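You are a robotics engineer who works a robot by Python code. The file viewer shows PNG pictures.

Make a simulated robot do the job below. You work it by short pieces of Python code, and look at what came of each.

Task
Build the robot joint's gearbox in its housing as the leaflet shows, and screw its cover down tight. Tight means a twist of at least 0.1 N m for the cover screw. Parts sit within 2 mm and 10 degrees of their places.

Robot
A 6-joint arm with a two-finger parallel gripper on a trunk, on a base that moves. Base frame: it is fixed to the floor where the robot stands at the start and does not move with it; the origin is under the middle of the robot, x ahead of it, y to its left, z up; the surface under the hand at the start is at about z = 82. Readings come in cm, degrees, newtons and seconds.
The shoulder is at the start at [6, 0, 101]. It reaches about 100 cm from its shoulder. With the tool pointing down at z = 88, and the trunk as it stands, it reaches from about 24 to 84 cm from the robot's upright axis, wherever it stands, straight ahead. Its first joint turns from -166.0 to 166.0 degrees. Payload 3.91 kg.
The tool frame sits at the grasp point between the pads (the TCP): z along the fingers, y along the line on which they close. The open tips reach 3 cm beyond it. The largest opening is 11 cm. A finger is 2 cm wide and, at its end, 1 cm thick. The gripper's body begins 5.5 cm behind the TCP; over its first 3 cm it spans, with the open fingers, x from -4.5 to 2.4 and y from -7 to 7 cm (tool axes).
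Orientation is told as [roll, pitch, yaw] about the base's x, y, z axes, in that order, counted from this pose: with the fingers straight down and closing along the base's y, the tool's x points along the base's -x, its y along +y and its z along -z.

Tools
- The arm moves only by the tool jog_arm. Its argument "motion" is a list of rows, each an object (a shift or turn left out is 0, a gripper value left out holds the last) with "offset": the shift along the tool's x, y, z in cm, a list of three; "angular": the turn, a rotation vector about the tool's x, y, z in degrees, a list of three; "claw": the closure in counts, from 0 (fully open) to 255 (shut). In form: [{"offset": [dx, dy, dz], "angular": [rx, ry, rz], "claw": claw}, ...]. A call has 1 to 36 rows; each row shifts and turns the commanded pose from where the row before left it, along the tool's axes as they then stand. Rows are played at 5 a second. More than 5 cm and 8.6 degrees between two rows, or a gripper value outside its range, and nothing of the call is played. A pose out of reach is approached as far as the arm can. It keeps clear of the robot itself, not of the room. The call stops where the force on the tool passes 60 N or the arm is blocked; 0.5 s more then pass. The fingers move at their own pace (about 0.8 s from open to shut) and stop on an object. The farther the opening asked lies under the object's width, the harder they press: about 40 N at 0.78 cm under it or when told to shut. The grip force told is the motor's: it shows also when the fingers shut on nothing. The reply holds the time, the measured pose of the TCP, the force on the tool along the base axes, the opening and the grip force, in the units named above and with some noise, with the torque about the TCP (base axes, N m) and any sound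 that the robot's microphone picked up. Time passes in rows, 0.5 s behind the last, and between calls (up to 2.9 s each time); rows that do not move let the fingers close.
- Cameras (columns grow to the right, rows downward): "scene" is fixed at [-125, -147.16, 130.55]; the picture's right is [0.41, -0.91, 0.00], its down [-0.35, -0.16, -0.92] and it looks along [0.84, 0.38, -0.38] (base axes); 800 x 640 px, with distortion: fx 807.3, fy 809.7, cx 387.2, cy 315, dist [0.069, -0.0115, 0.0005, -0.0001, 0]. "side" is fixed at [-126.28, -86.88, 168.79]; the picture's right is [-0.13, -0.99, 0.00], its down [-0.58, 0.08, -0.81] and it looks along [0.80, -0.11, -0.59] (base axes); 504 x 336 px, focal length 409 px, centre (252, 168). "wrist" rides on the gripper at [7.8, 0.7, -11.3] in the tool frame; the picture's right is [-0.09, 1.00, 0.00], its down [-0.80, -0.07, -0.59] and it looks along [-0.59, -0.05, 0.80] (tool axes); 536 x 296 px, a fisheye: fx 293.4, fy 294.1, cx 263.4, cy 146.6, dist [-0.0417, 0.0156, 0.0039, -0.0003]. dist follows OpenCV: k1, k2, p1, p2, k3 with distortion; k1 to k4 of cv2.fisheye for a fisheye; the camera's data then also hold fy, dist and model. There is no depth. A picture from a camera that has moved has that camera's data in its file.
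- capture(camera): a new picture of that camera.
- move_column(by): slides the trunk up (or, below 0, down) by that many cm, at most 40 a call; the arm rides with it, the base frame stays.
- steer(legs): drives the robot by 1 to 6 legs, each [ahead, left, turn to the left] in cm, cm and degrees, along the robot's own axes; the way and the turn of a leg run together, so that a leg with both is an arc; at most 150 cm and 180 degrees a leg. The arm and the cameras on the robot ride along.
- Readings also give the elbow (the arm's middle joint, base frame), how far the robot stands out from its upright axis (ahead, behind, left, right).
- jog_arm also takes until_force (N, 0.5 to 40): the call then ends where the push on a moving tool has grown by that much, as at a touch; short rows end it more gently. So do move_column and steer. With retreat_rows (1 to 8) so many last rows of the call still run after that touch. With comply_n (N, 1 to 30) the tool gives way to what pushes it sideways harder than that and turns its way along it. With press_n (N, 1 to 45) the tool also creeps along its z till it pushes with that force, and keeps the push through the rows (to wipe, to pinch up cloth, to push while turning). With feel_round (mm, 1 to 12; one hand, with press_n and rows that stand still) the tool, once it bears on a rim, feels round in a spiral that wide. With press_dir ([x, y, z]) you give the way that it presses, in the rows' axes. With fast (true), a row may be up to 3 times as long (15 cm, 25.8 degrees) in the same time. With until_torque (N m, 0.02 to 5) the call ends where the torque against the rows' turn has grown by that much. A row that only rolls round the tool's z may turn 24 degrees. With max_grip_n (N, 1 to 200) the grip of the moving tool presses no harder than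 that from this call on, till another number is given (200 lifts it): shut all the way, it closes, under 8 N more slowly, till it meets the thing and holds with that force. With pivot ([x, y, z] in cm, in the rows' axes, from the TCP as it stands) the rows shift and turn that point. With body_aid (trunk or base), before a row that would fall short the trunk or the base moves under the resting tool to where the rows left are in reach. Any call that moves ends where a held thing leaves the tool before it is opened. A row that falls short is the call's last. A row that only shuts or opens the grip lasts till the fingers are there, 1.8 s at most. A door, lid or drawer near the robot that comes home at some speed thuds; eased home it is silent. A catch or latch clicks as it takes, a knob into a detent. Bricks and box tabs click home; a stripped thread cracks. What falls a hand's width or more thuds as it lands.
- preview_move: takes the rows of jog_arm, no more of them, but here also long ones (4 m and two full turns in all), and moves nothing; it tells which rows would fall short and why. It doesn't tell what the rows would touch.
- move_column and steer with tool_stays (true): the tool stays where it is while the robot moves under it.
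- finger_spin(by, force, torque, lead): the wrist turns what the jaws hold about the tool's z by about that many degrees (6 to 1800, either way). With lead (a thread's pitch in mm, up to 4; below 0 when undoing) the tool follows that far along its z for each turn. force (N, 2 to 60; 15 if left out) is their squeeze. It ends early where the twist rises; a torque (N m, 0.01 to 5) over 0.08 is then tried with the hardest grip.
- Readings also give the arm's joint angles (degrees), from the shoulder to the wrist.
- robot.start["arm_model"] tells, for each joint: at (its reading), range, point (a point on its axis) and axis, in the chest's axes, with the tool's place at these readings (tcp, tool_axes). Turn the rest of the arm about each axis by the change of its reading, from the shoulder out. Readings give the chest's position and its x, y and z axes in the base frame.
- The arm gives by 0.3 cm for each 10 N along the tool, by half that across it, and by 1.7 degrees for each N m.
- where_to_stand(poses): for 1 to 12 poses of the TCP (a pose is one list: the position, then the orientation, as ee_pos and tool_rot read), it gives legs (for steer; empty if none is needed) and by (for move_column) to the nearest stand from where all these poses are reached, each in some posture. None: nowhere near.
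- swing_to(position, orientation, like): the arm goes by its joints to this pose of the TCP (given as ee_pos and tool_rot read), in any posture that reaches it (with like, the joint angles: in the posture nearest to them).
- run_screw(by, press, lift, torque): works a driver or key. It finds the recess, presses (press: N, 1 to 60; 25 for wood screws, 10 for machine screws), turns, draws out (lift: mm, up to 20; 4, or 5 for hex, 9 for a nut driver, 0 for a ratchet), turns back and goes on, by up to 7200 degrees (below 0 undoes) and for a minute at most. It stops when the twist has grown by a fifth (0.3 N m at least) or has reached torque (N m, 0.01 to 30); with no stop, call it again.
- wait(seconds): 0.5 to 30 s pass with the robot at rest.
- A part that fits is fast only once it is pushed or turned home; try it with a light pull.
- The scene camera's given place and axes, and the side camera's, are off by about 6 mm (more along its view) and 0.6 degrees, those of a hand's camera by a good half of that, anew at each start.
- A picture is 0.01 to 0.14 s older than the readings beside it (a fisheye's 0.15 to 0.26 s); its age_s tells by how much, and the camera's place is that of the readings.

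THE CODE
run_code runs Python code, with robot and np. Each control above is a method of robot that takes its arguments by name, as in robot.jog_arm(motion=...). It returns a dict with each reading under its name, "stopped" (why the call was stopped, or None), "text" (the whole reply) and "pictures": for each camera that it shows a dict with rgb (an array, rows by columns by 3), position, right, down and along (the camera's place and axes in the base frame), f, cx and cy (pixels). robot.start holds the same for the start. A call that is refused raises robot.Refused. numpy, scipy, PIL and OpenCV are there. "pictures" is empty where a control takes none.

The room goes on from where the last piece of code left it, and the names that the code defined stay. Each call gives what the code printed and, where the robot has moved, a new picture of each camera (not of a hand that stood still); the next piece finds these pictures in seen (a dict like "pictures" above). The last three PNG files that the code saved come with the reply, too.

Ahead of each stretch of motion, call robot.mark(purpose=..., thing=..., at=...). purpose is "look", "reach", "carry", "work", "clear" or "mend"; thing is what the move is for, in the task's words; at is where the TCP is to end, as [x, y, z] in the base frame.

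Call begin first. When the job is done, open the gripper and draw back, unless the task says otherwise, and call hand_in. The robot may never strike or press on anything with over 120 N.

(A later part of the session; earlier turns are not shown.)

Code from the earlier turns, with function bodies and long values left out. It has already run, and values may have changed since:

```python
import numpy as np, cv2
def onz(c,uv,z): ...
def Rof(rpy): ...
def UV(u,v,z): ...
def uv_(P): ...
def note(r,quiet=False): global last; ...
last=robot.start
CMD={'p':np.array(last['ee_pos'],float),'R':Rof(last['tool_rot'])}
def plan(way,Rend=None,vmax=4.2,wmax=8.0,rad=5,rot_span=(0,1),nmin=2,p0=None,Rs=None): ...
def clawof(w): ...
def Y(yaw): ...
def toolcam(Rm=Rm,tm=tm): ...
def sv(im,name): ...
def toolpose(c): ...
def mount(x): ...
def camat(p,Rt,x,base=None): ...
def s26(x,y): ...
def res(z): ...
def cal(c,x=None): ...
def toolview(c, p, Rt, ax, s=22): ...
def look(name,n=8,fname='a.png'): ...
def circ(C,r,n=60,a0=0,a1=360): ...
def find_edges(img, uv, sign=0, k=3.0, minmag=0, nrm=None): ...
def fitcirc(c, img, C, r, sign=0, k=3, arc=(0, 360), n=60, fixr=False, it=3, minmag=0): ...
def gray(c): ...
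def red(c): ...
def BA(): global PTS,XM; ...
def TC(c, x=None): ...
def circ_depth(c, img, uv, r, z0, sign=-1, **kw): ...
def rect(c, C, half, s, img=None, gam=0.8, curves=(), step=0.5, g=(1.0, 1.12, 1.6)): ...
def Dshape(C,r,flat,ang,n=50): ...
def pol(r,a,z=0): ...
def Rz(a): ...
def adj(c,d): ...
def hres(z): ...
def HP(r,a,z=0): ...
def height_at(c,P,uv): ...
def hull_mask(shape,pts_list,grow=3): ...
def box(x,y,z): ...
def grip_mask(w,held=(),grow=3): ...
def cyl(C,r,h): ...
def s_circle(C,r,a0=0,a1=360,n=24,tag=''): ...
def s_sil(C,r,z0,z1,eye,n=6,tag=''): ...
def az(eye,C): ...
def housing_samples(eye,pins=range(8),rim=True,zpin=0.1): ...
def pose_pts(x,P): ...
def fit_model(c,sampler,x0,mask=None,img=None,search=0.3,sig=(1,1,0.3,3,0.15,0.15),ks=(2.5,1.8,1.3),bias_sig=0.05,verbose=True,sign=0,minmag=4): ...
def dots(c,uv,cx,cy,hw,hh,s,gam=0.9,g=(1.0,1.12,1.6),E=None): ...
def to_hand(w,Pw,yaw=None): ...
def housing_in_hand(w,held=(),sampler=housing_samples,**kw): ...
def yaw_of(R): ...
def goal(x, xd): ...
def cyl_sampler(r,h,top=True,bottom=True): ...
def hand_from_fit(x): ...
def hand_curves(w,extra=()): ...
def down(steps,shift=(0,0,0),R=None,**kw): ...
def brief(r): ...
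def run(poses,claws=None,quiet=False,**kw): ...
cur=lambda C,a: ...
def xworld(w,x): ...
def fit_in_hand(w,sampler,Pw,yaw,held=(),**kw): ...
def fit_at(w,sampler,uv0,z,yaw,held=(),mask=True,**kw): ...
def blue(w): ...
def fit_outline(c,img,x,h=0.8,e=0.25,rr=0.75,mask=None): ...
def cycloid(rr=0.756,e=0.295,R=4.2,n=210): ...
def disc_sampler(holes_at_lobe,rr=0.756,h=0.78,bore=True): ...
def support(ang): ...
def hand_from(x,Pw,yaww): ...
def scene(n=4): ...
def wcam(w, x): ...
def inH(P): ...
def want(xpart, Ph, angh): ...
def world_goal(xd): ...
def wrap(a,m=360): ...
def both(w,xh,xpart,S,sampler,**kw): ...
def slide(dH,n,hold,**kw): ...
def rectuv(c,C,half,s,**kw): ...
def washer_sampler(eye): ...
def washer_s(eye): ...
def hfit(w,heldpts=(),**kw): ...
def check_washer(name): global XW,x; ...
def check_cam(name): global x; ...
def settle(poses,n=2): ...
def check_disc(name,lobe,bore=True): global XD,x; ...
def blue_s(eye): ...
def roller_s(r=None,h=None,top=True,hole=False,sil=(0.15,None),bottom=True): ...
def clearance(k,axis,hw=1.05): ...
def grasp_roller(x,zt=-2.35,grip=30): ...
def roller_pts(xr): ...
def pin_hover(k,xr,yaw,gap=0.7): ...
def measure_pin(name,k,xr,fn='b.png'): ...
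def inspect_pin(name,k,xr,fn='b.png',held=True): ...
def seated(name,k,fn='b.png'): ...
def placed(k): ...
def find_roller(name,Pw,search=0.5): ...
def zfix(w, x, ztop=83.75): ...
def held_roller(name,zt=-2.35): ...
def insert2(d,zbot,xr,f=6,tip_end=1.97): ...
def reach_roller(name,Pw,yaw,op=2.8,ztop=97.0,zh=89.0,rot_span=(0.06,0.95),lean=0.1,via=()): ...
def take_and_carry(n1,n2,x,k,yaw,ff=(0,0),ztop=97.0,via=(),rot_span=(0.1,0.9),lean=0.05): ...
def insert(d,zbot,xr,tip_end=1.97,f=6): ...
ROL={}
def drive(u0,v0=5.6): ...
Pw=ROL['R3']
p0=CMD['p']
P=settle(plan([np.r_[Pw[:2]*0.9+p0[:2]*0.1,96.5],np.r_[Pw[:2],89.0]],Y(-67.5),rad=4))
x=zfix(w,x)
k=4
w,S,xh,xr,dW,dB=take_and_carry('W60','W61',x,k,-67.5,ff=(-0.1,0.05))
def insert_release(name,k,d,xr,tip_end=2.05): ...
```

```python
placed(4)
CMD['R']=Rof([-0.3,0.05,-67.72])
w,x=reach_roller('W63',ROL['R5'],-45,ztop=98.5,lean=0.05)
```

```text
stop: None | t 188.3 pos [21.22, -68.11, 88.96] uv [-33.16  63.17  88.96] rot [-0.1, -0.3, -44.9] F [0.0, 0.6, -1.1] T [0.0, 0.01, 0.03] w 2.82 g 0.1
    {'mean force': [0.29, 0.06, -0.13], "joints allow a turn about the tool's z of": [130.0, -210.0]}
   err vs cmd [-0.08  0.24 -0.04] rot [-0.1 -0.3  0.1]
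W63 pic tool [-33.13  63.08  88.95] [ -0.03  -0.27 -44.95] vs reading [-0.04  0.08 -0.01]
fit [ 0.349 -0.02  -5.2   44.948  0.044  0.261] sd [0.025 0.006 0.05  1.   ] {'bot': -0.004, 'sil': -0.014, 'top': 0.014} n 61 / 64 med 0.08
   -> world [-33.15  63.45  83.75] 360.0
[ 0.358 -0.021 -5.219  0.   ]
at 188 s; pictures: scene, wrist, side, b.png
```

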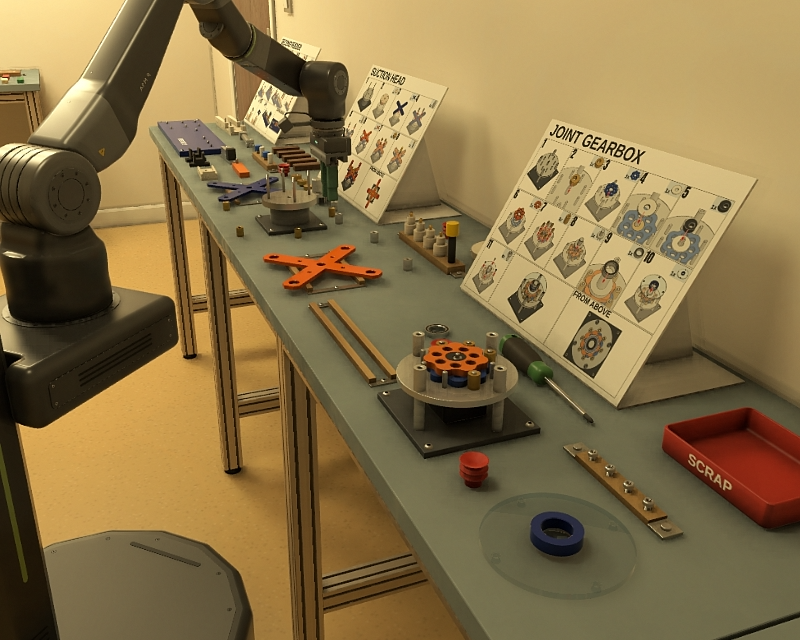

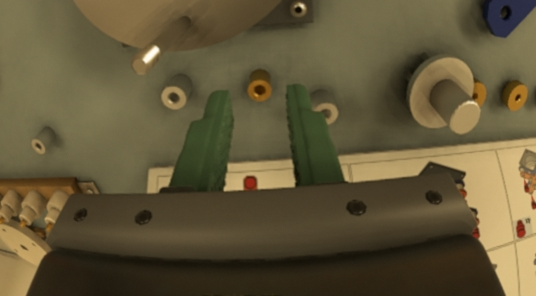

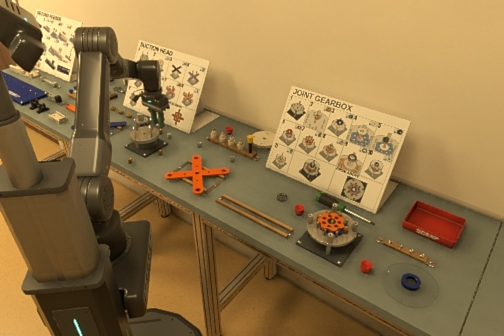

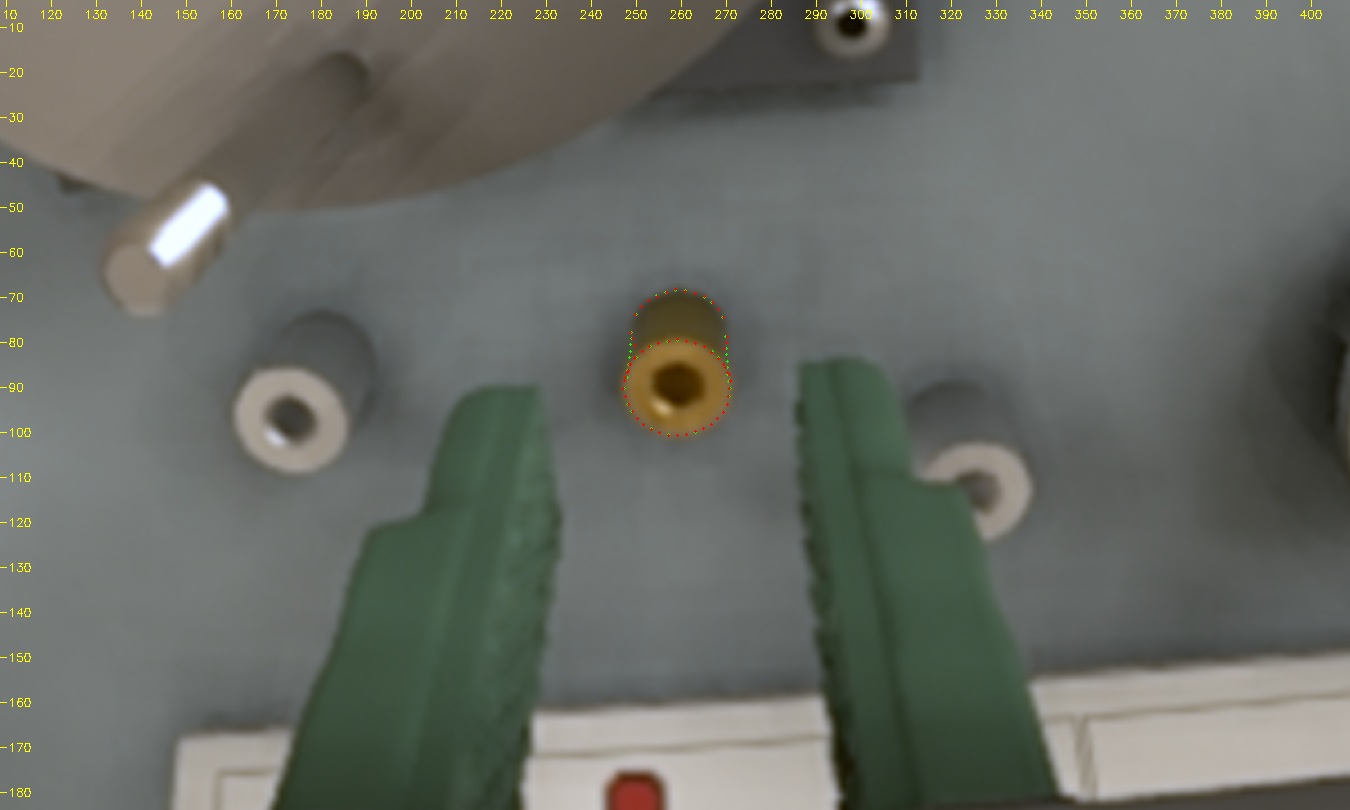

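```python
k=7
w,S,xh,xr,dW,dB=take_and_carry('W64','W65',x,k,-67.5,ff=(-0.1,0.05),ztop=99.5,lean=0.01,rot_span=(0.25,0.9))
```

```text
stop: None | t 190.3 pos [21.54, -68.4, 86.11] uv [-33.14  63.6   86.11] rot [-0.3, 0.0, -44.9] F [0.2, 0.7, -0.7] T [0.01, 0.01, -0.01] w 1.31 g 25.9
    {'mean force': [-0.15, 0.35, -0.17], "joints allow a turn about the tool's z of": [130.0, -210.0]}
   err vs cmd [-0.    0.21 -0.02] rot [-0.3  0.   0.1]
W64 pic tool [-33.09  63.49  86.31] [ -0.22  -0.07 -44.9 ] vs reading [-0.05  0.11  0.2 ]
fit [-0.101 -0.005 -2.35  -0.001  0.001 -0.005] sd [0.035 0.014 0.03  1.   ] {'bot': -0.016, 'sil': 0.01, 'top': 0.02} n 26 / 37 med 0.08
stop: None | t 197.0 pos [-49.82, -120.03, 94.26] uv [-120.1    49.65   94.26] rot [0.0, -0.4, -67.1] F [0.5, 0.4, -0.3] T [0.03, -0.02, -0.03] w 1.31 g 25.7
    {'mean force': [0.13, 0.11, -0.4], "joints allow a turn about the tool's z of": [190.0, -140.0]}
   err vs cmd [ 0.15  0.09 -0.08] rot [ 0.  -0.4  0.4]
W65 pic tool [-120.19   49.66   94.29] [  0.09  -0.35 -67.2 ] vs reading [-0.05 -0.07  0.03]
fit [-0.076  0.004 -2.35  -0.     0.008  0.001] sd [0.019 0.014 0.03  1.   ] {'bot': 0.006, 'sil': 0.122, 'top': -0.006} n 31 / 39 med 0.07
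   housing in hand [  1.488   3.946  -6.628 -67.405  -0.043   0.423] n 161 / 184 vs reading [ 0.05  0.29 -0.02 -0.05]
   hand tilt vs housing [-0.04  0.42]
fit [ -50.223 -120.149   91.956   -0.      -0.003   -0.001] sd [0.068 0.028 0.03  1.   ] {'bot': -0.001, 'sil': 0.034} n 23 / 28 med 0.13
   bottom minus pin: wrist only [ 0.06  -0.018  2.464] both [0.07  0.003 2.431] [array([0. , 0.1]), array([-0.1, -0. ])]
at 197 s; pictures: scene, wrist, side, a.png, b.png
```

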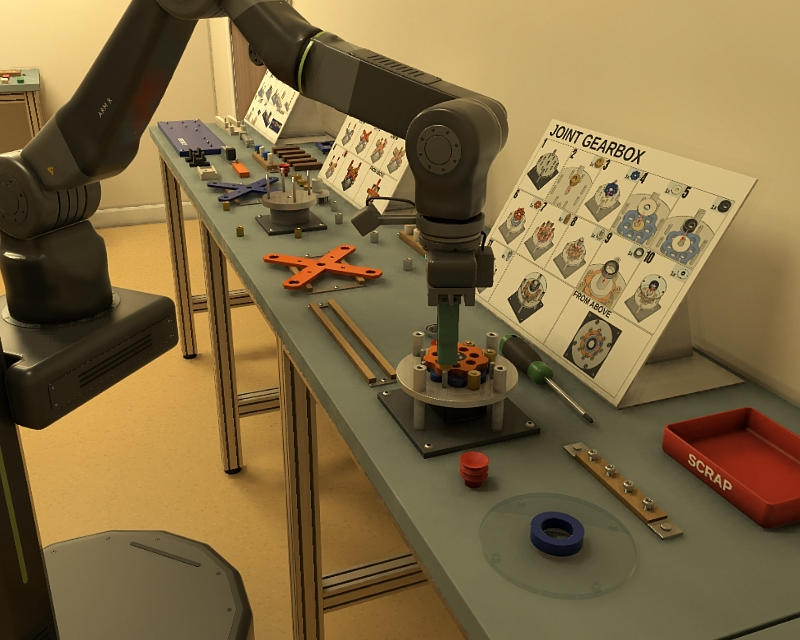

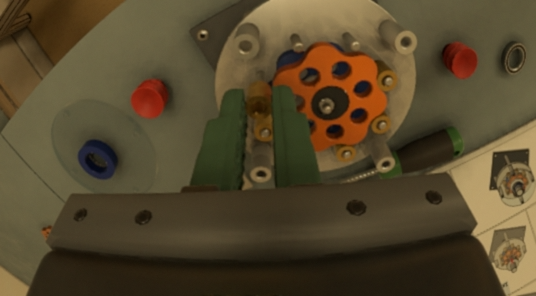

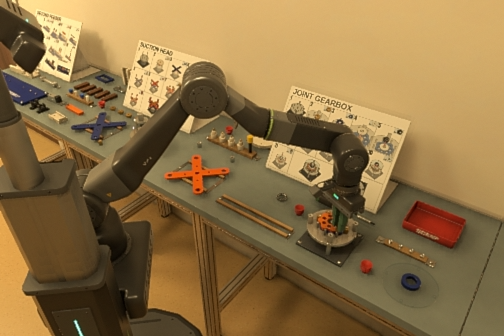

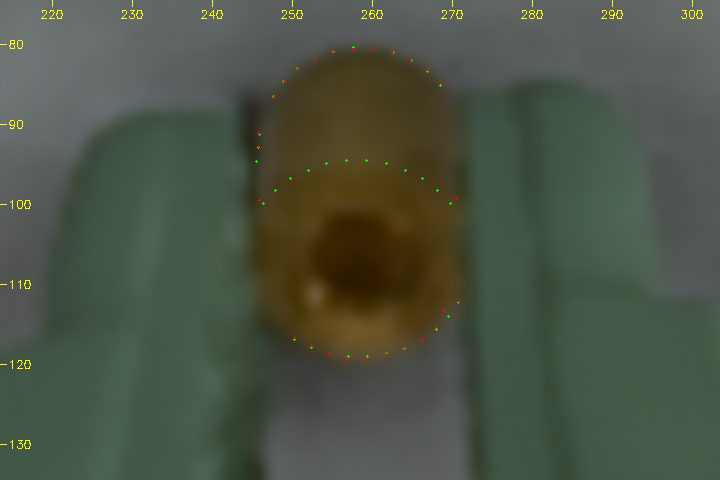

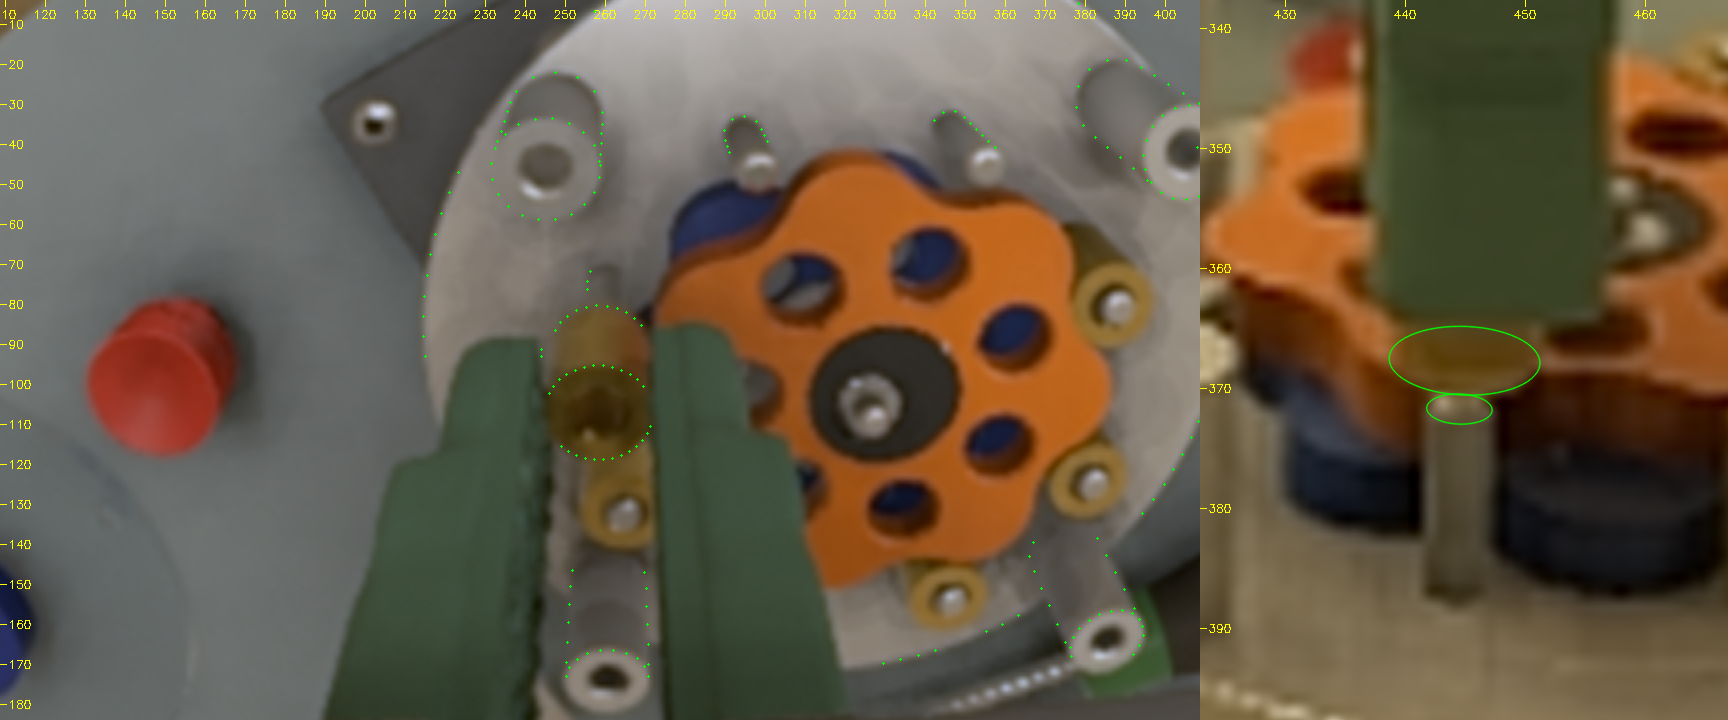

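```python
out=insert_release('W66',k,np.array([0.065,-0.005,2.44]),xr)
```

```text
stop: stopped in row 7: the force on the tool changed by as much as was asked; the commanded pose now lies on the row's line, as far along as the tool got | t 198.9 pos [-49.95, -120.19, 93.78] uv [-120.31   49.67   93.78] rot [-0.2, -0.3, -67.2] F [-3.1, 1.1, -0.2] T [0.08, 0.15, 0.02] w 1.31 g 25.5
    {"joints allow a turn about the tool's z of": [190.0, -140.0], 'stopped in row 7': "the force on the tool changed by as much as was asked; the commanded pose now lies on the row's line, as far along as the tool got"}
   planned 1.5 went 0.56
NOT THROUGH
W66 pic tool [-120.25   49.62   93.92] [ -0.39  -0.32 -67.07] vs reading [0.01 0.08 0.14]
fit [-0.075  0.015 -2.348  0.    -0.006  0.002] sd [0.025 0.017 0.03  1.   ] {'bot': 0.004, 'sil': -0.0, 'top': 0.004} n 19 / 37 med 0.07
   housing in hand [  1.491   3.876  -5.99  -67.358   0.219   0.399] n 146 / 170 vs reading [0.03 0.1  0.22 0.13]
   bottom minus pin [-0.032  0.02   1.846] tips 2.95
at 199 s; pictures: scene, wrist, side, b.png
```

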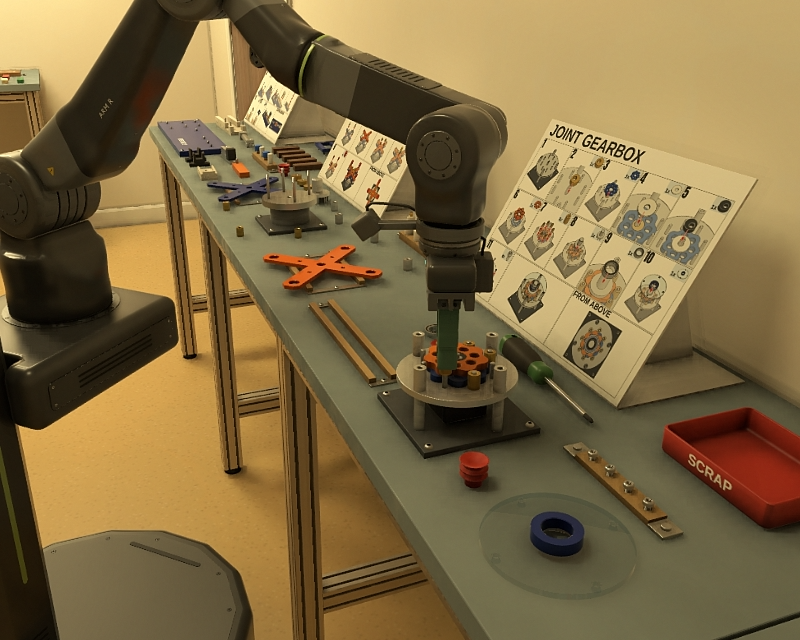

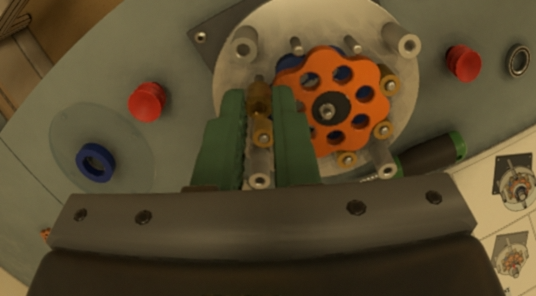

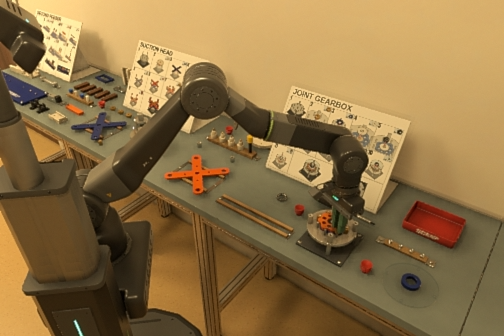

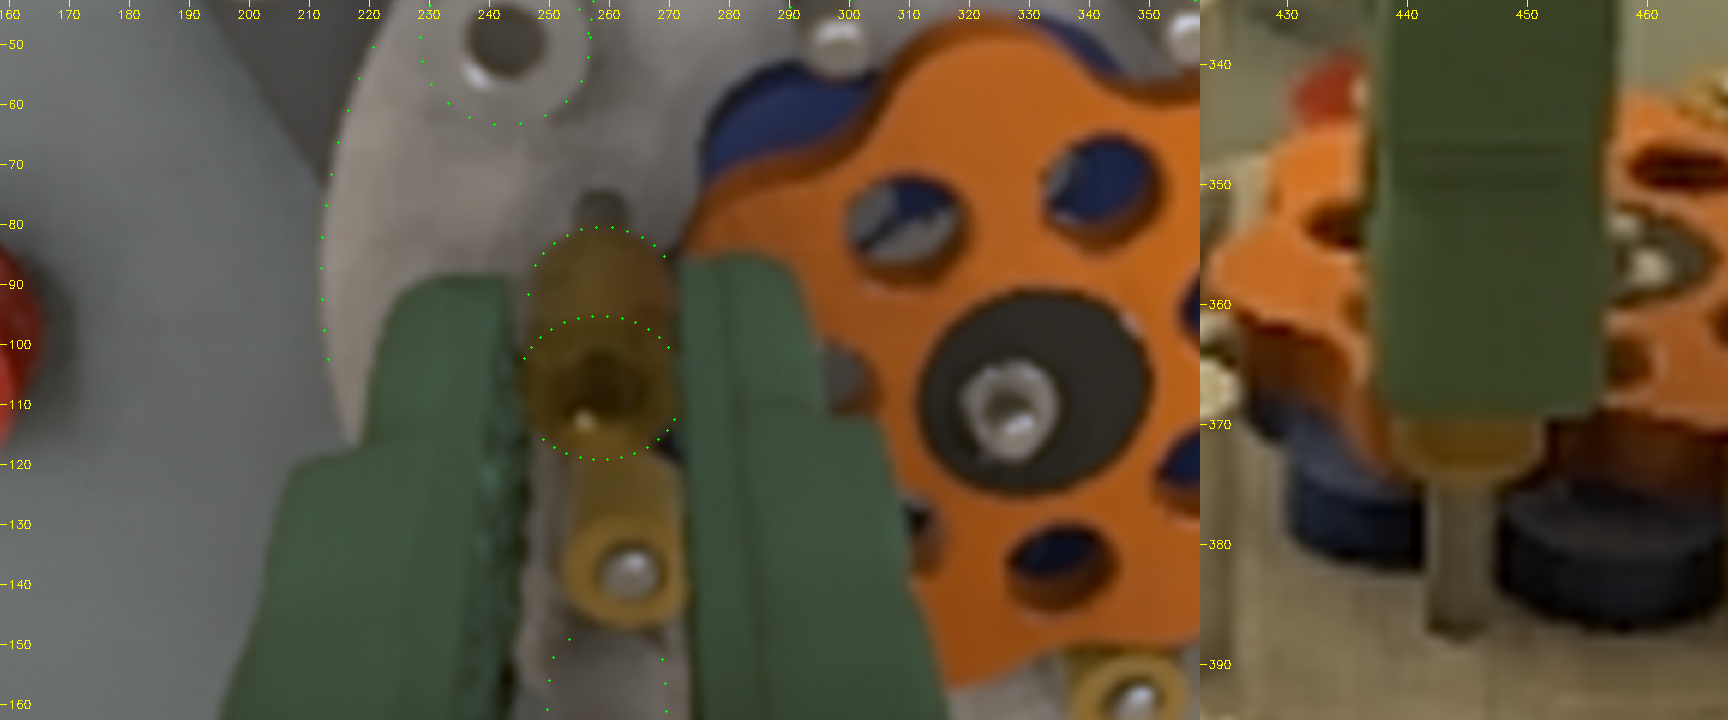

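```python
def finish_insert(name,k,d,zb,xr,f=6):
    r=insert2(np.array(d),zb,xr,f=f,tip_end=2.05)
    if r['stopped'] or np.linalg.norm(r['ft_force'])>3.5: print('NOT THROUGH'); return inspect_pin(name,k,xr)
    robot.mark(purpose='clear',thing='roller',at=[float(a) for a in CMD['p']])
    run([(CMD['p'],CMD['R'])]*2,[clawof(2.3)]*2); return seated(name,k)
out=finish_insert('W67',k,[-0.04,0.065],1.85,xr)
```

```text
stop: None | t 200.4 pos [-49.96, -120.06, 92.8] uv [-120.22   49.57   92.8 ] rot [0.2, -0.1, -67.1] F [0.1, 0.2, -0.3] T [0.01, 0.0, -0.01] w 1.31 g 25.4
    {"joints allow a turn about the tool's z of": [190.0, -140.0]}
   err vs cmd [ 0.06  0.11 -0.07] rot [ 0.2 -0.1  0.1]
   planned 0.91 went 0.98
stop: None | t 201.4 pos [-49.85, -120.04, 92.82] uv [-120.13   49.63   92.82] rot [0.3, -0.1, -67.1] F [0.1, 0.0, -0.6] T [0.0, 0.01, 0.02] w 2.3 g 0.1
    {'mean force': [-0.46, 0.47, -0.08], "joints allow a turn about the tool's z of": [190.0, -140.0]}
   err vs cmd [ 0.17  0.13 -0.05] rot [ 0.3 -0.1  0.1]
W67 pic tool [-120.1    49.55   92.91] [  0.25  -0.22 -67.2 ] vs reading [-0.04  0.08  0.09]
   housing in hand [  1.507   3.75   -5.082 -67.372  -0.275   0.301] n 130 / 142 vs reading [-0.08  0.14  0.16 -0.02]
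at 201 s; pictures: scene, wrist, side, b.png
```

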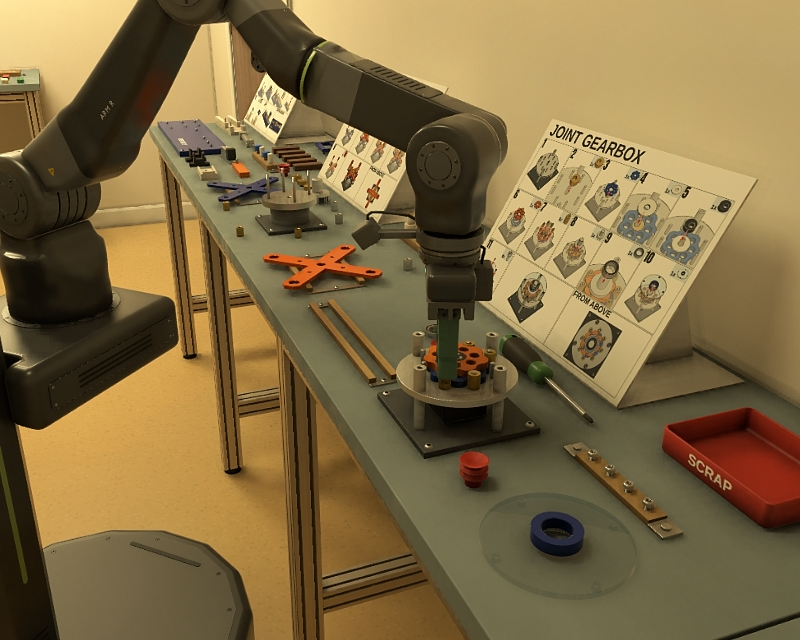

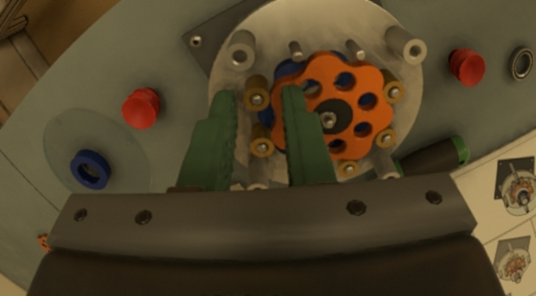

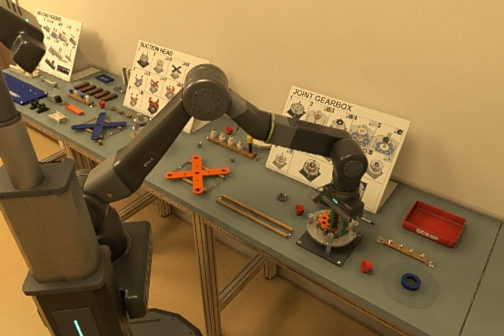

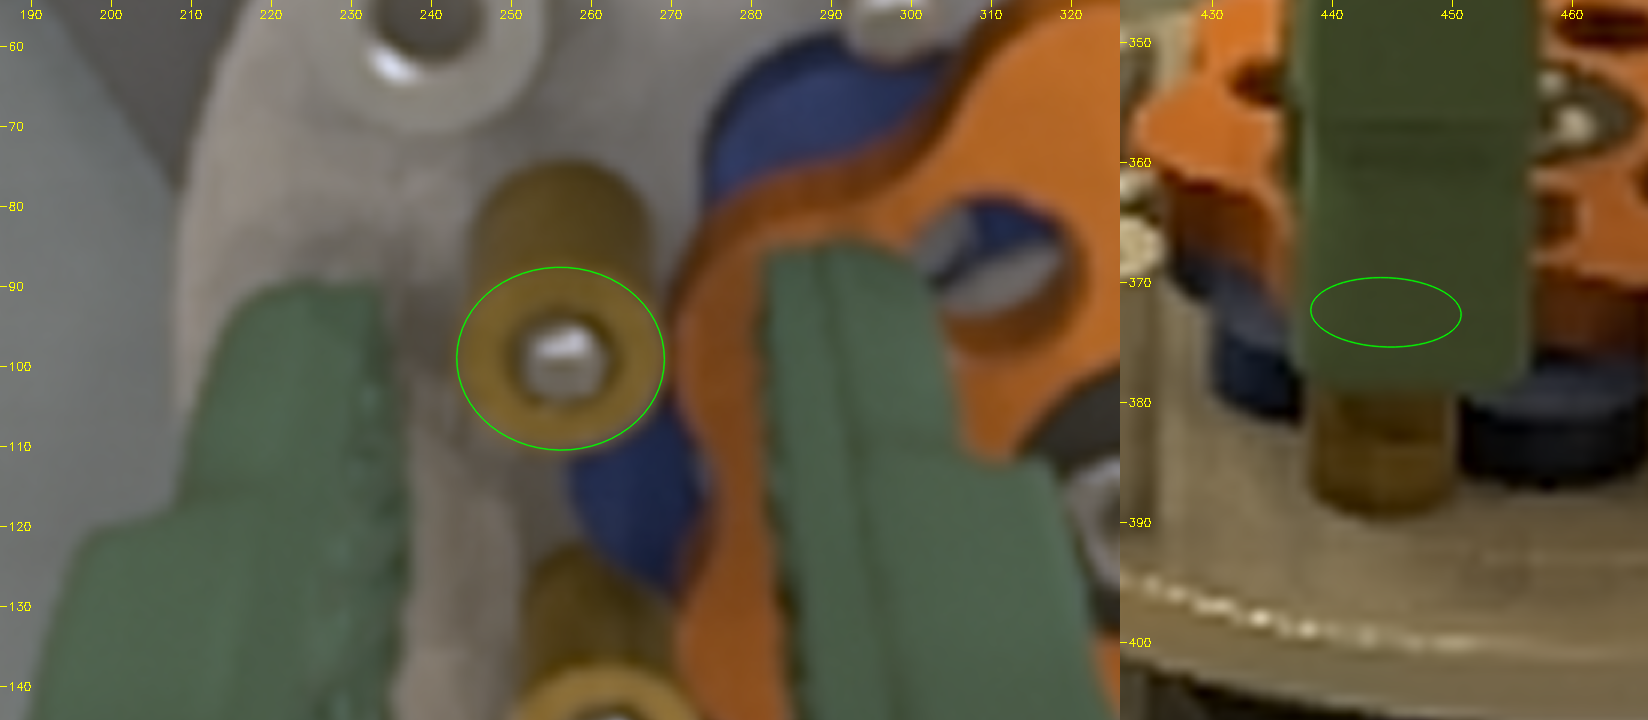

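```python
placed(7)
CMD['R']=Rof([0.1,-0.15,-67.15])
w,x=reach_roller('W68',ROL['R2'],-145,ztop=97.0,lean=0.08)
```

```text
stop: None | t 207.6 pos [2.11, -58.33, 88.78] uv [-39.75  42.74  88.78] rot [0.2, -0.1, -144.9] F [0.7, -0.6, 0.1] T [0.05, 0.02, -0.02] w 2.78 g 0.0
    {'mean force': [0.02, -0.02, -0.16], "joints allow a turn about the tool's z of": [20.0, -320.0]}
   err vs cmd [ 0.24 -0.02 -0.22] rot [ 0.2 -0.1  0.1]
W68 pic tool [-39.61  42.68  88.87] [   0.18    0.01 -144.98] vs reading [0.06 0.14 0.09]
fit [  0.104  -0.212  -5.114 144.975  -0.185  -0.004] sd [0.024 0.006 0.05  1.   ] {'bot': 0.015, 'sil': -0.003, 'top': 0.028} n 62 / 64 med 0.08
   -> world [-39.68  42.47  83.75] 360.0
[ 0.113 -0.214 -5.132  0.   ]
at 208 s; pictures: scene, wrist, side, b.png
```

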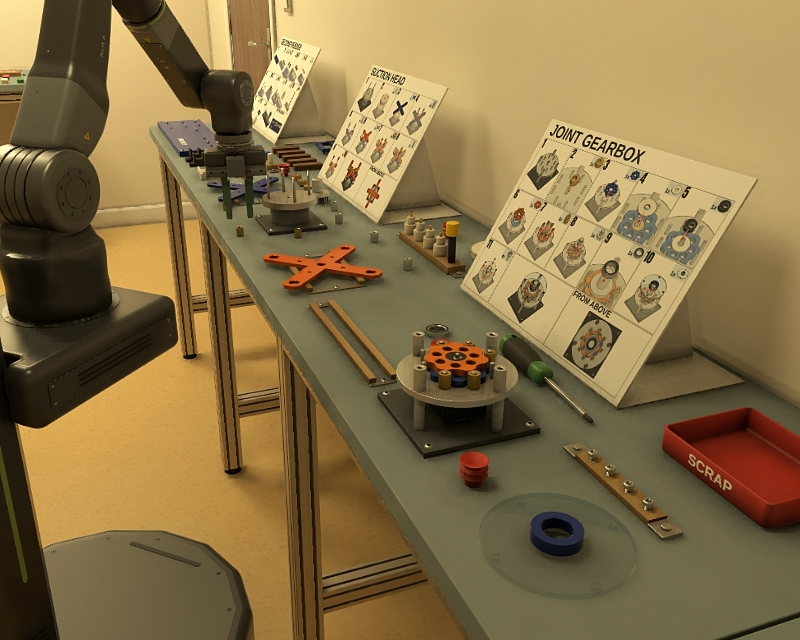

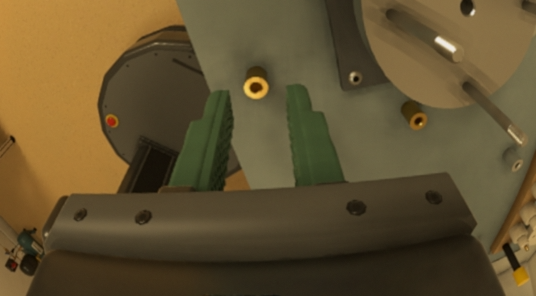

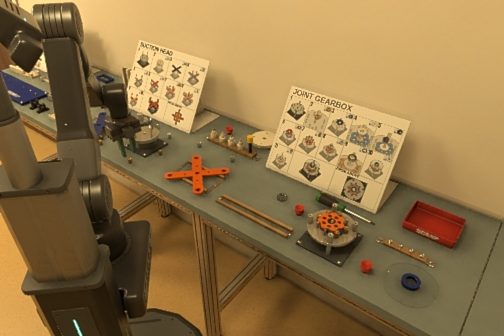

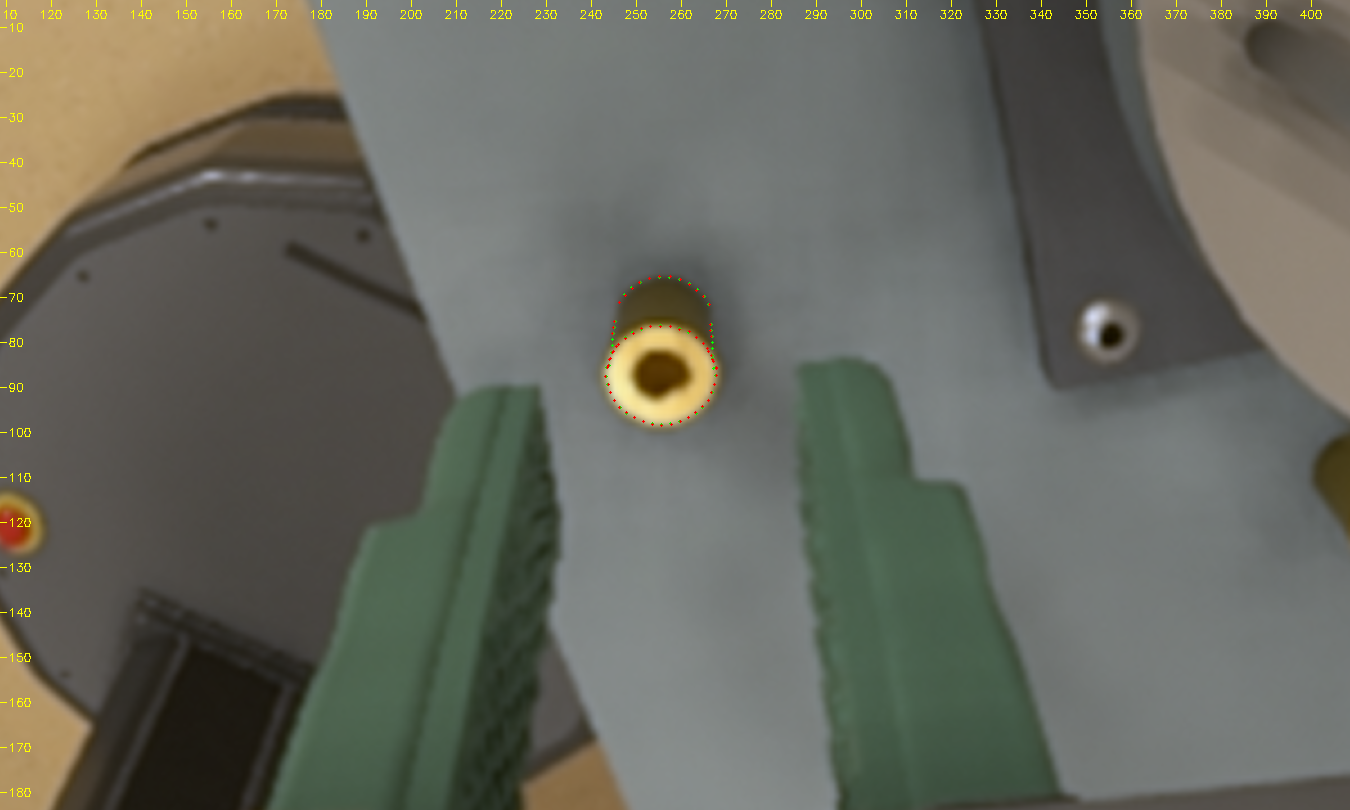

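```python
k=6
w,S,xh,xr,dW,dB=take_and_carry('W69','W70',x,k,-157.5,ff=(0.0,0.0),ztop=97.0,lean=0.04,rot_span=(0.25,0.9))
```

```text
stop: None | t 209.7 pos [1.77, -58.19, 86.12] uv [-39.89  42.4   86.12] rot [0.1, -0.2, -145.0] F [0.8, -0.8, 0.9] T [0.01, -0.03, -0.01] w 1.25 g 28.3
    {'mean force': [0.13, -0.17, 0.74], "joints allow a turn about the tool's z of": [20.0, -320.0]}
   err vs cmd [ 0.12  0.01 -0.1 ] rot [ 0.1 -0.2  0. ]
W69 pic tool [-39.77  42.49  86.1 ] [   0.12   -0.22 -144.97] vs reading [ 0.15  0.02 -0.02]
fit [-0.045  0.    -2.347 -0.    -0.004  0.003] sd [0.019 0.012 0.03  1.   ] {'bot': 0.025, 'sil': 0.054, 'top': 0.016} n 33 / 38 med 0.07
stop: None | t 215.7 pos [-48.93, -116.85, 94.27] uv [-117.22   48.03   94.27] rot [0.2, -0.2, -157.9] F [-0.1, 0.4, -1.1] T [0.0, 0.0, -0.02] w 1.24 g 28.6
    {'mean force': [-0.12, -0.09, -0.06], "joints allow a turn about the tool's z of": [100.0, -230.0]}
   err vs cmd [ 0.02  0.26 -0.07] rot [ 0.2 -0.2 -0.4]
W70 pic tool [-117.12   47.86   94.27] [   0.2    -0.19 -157.94] vs reading [-0.04  0.19  0.  ]
fit [-0.051 -0.009 -2.344 -0.     0.002  0.004] sd [0.018 0.011 0.03  1.   ] {'bot': 0.007, 'sil': 0.002, 'top': -0.001} n 34 / 38 med 0.08
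   housing in hand [-1.845  4.041 -6.478 23.467  0.032  0.187] n 106 / 110 vs reading [-0.26 -0.21  0.11  0.08]
   hand tilt vs housing [0.03 0.19]
fit [ -49.141 -116.923   91.833   -0.      -0.001   -0.001] sd [0.1  0.04 0.03 1.  ] {'bot': -0.003, 'sil': -0.012} n 19 / 28 med 0.02
   bottom minus pin: wrist only [ 0.022 -0.222  2.341] both [ 0.019 -0.247  2.326] [array([-0.4,  0. ]), array([ 0.2, -0. ])]
at 216 s; pictures: scene, wrist, side, a.png, b.png
```

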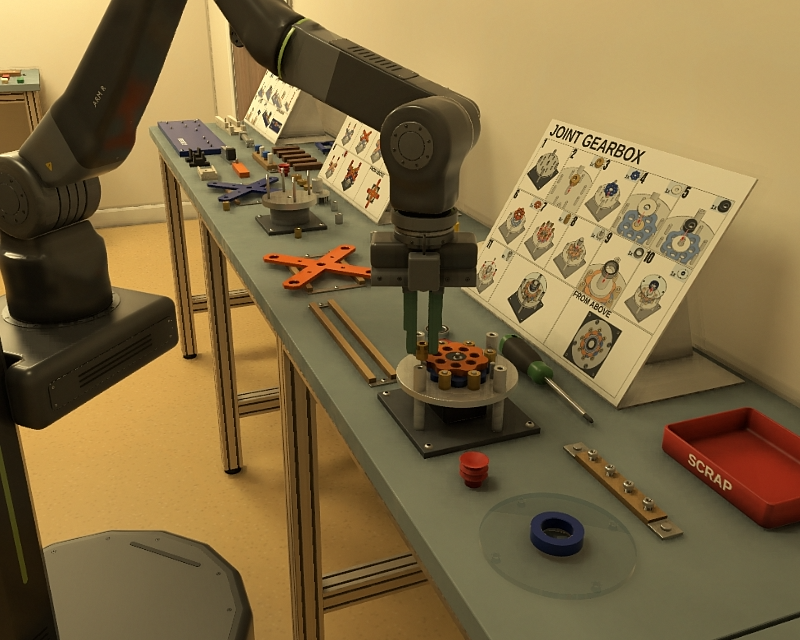

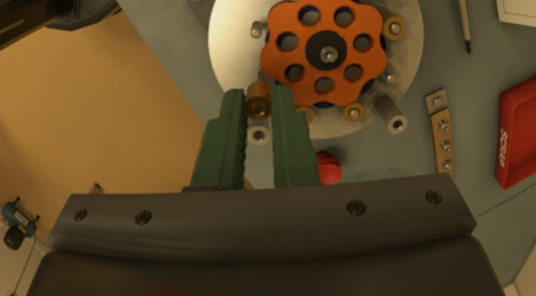

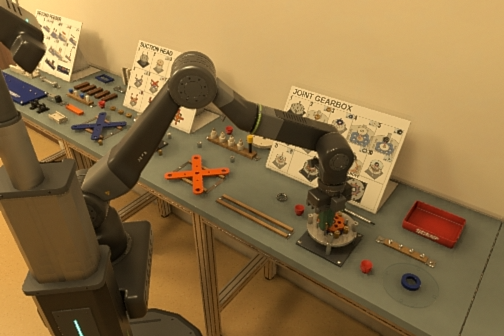

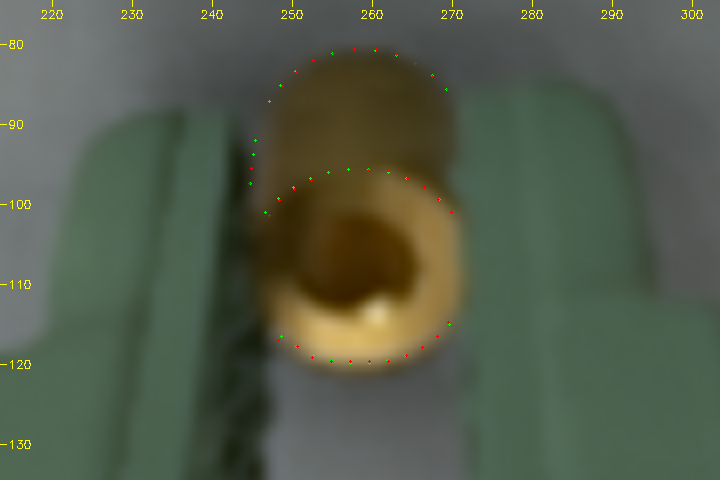

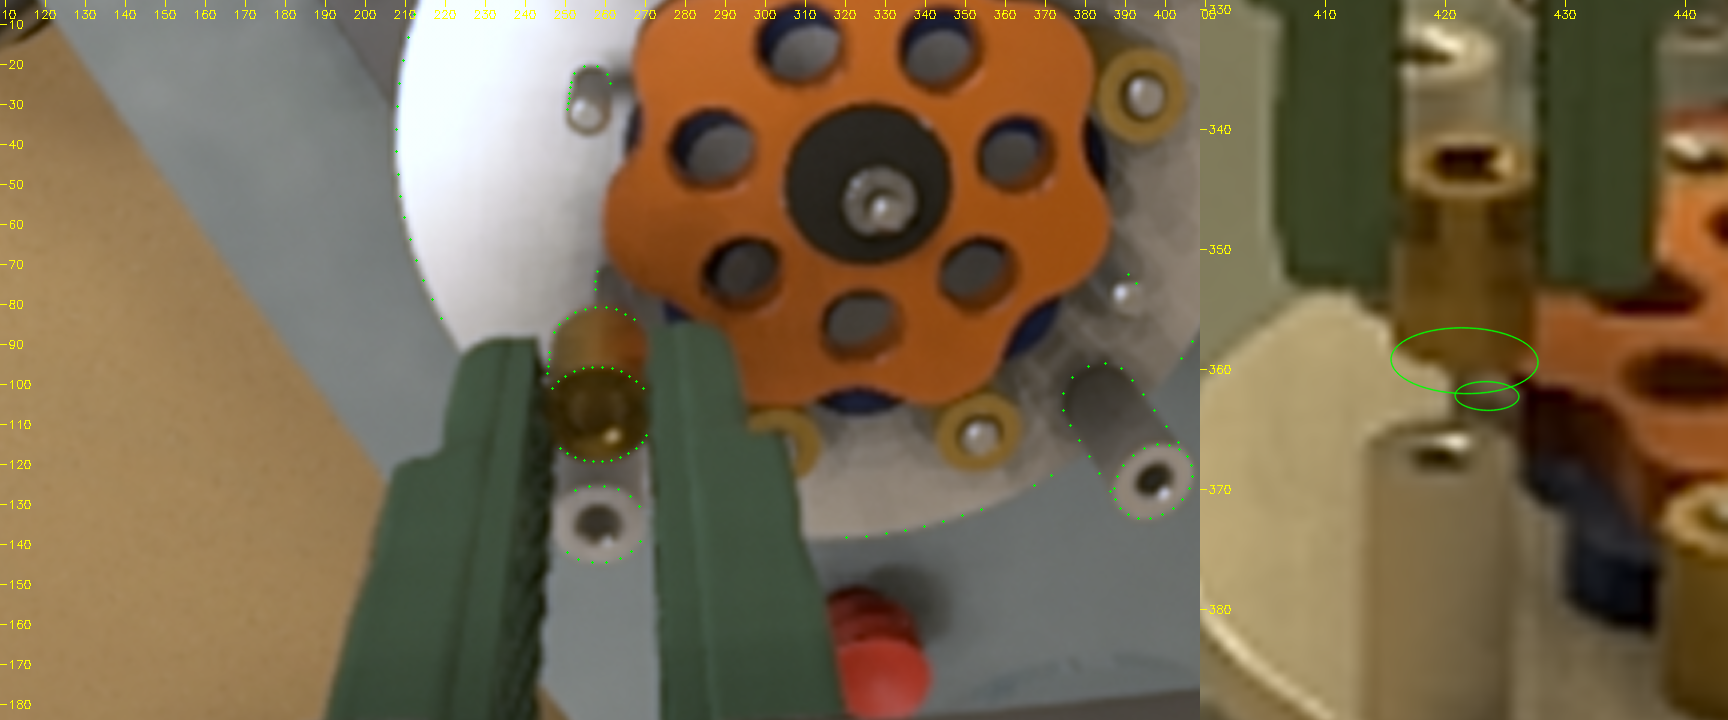

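```python
out=insert_release('W71',k,np.array([0.02,-0.205,2.33]),xr)
```

```text
stop: stopped in row 7: the force on the tool changed by as much as was asked; the commanded pose now lies on the row's line, as far along as the tool got | t 217.7 pos [-48.76, -117.05, 93.79] uv [-117.25   48.29   93.79] rot [0.2, -0.1, -157.9] F [0.1, 0.1, -0.2] T [0.03, 0.03, 0.0] w 1.24 g 27.8
    {"joints allow a turn about the tool's z of": [100.0, -230.0], 'stopped in row 7': "the force on the tool changed by as much as was asked; the commanded pose now lies on the row's line, as far along as the tool got"}
   planned 1.38 went 0.55
NOT THROUGH
W71 pic tool [-117.15   48.31   93.8 ] [   0.16   -0.1  -157.9 ] vs reading [0.08 0.05 0.01]
fit [-0.053 -0.011 -2.343 -0.     0.004  0.001] sd [0.019 0.012 0.03  1.   ] {'bot': 0.0, 'sil': -0.001, 'top': 0.003} n 28 / 36 med 0.08
   housing in hand [-1.645  3.843 -6.062 23.526  0.146  0.184] n 108 / 118 vs reading [-0.22  0.01  0.06  0.18]
   bottom minus pin [-0.086  0.045  1.934] tips 3.04
at 218 s; pictures: scene, wrist, side, b.png
```

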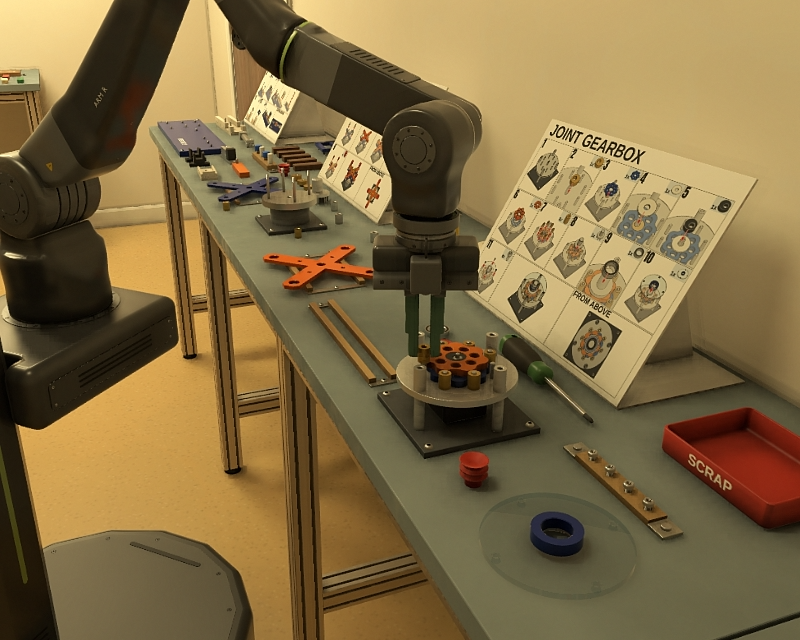

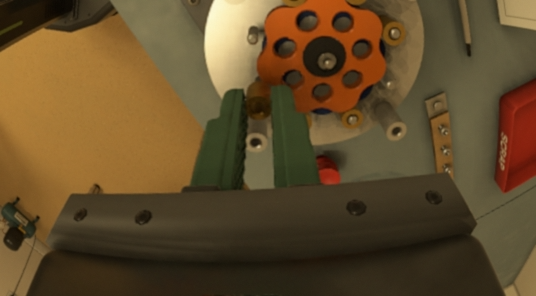

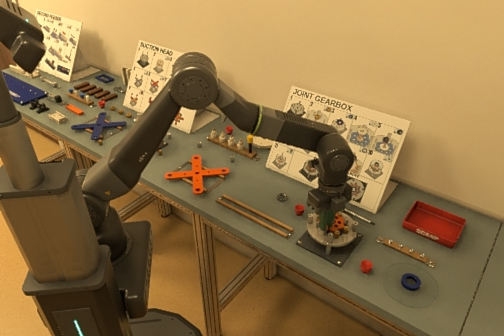

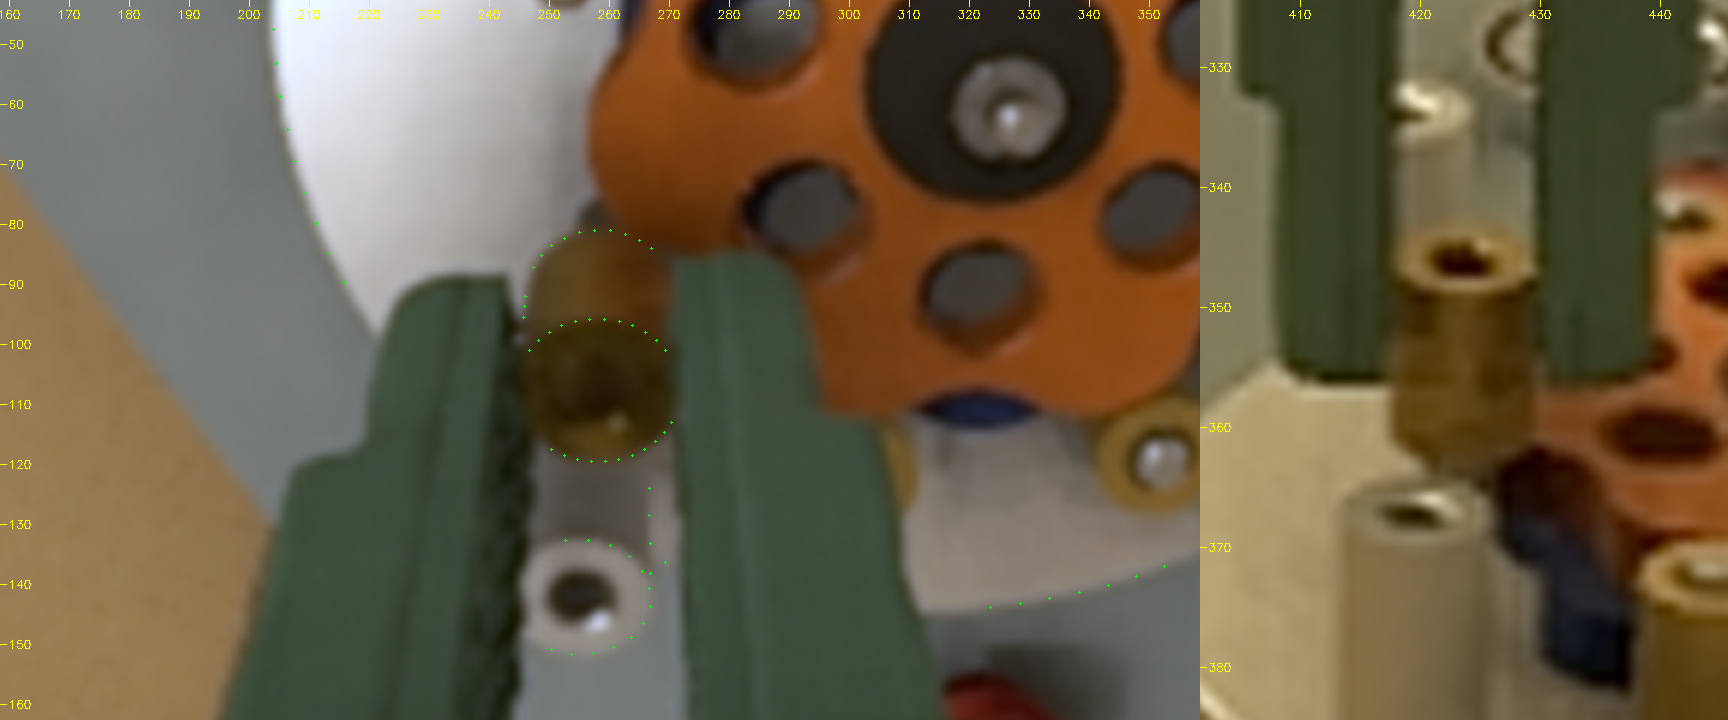

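```python
out=finish_insert('W72',k,[-0.07,0.04],1.9,xr)
```

```text
stop: None | t 219.4 pos [-48.99, -117.1, 92.82] uv [-117.44   48.16   92.82] rot [0.1, -0.2, -157.9] F [-0.9, -0.4, -0.4] T [-0.03, 0.04, 0.01] w 1.24 g 28.9
    {"joints allow a turn about the tool's z of": [100.0, -230.0]}
   err vs cmd [-0.15 -0.03 -0.02] rot [ 0.1 -0.2 -0. ]
   planned 0.95 went 0.97
stop: None | t 220.6 pos [-48.95, -117.09, 92.78] uv [-117.41   48.18   92.78] rot [0.1, -0.1, -157.9] F [0.5, 0.2, -0.2] T [0.0, 0.0, -0.01] w 2.24 g 0.0
    {'mean force': [-0.65, -0.31, -0.09], "joints allow a turn about the tool's z of": [100.0, -230.0]}
   err vs cmd [-0.11 -0.02 -0.06] rot [ 0.1 -0.1 -0. ]
W72 pic tool [-117.36   48.1    92.79] [   0.07   -0.15 -157.91] vs reading [-0.02  0.09  0.01]
   housing in hand [-1.697  3.811 -4.956 23.385 -0.003  0.234] n 130 / 138 vs reading [ 0.01 -0.15  0.14  0.03]
at 221 s; pictures: scene, wrist, side, b.png
```

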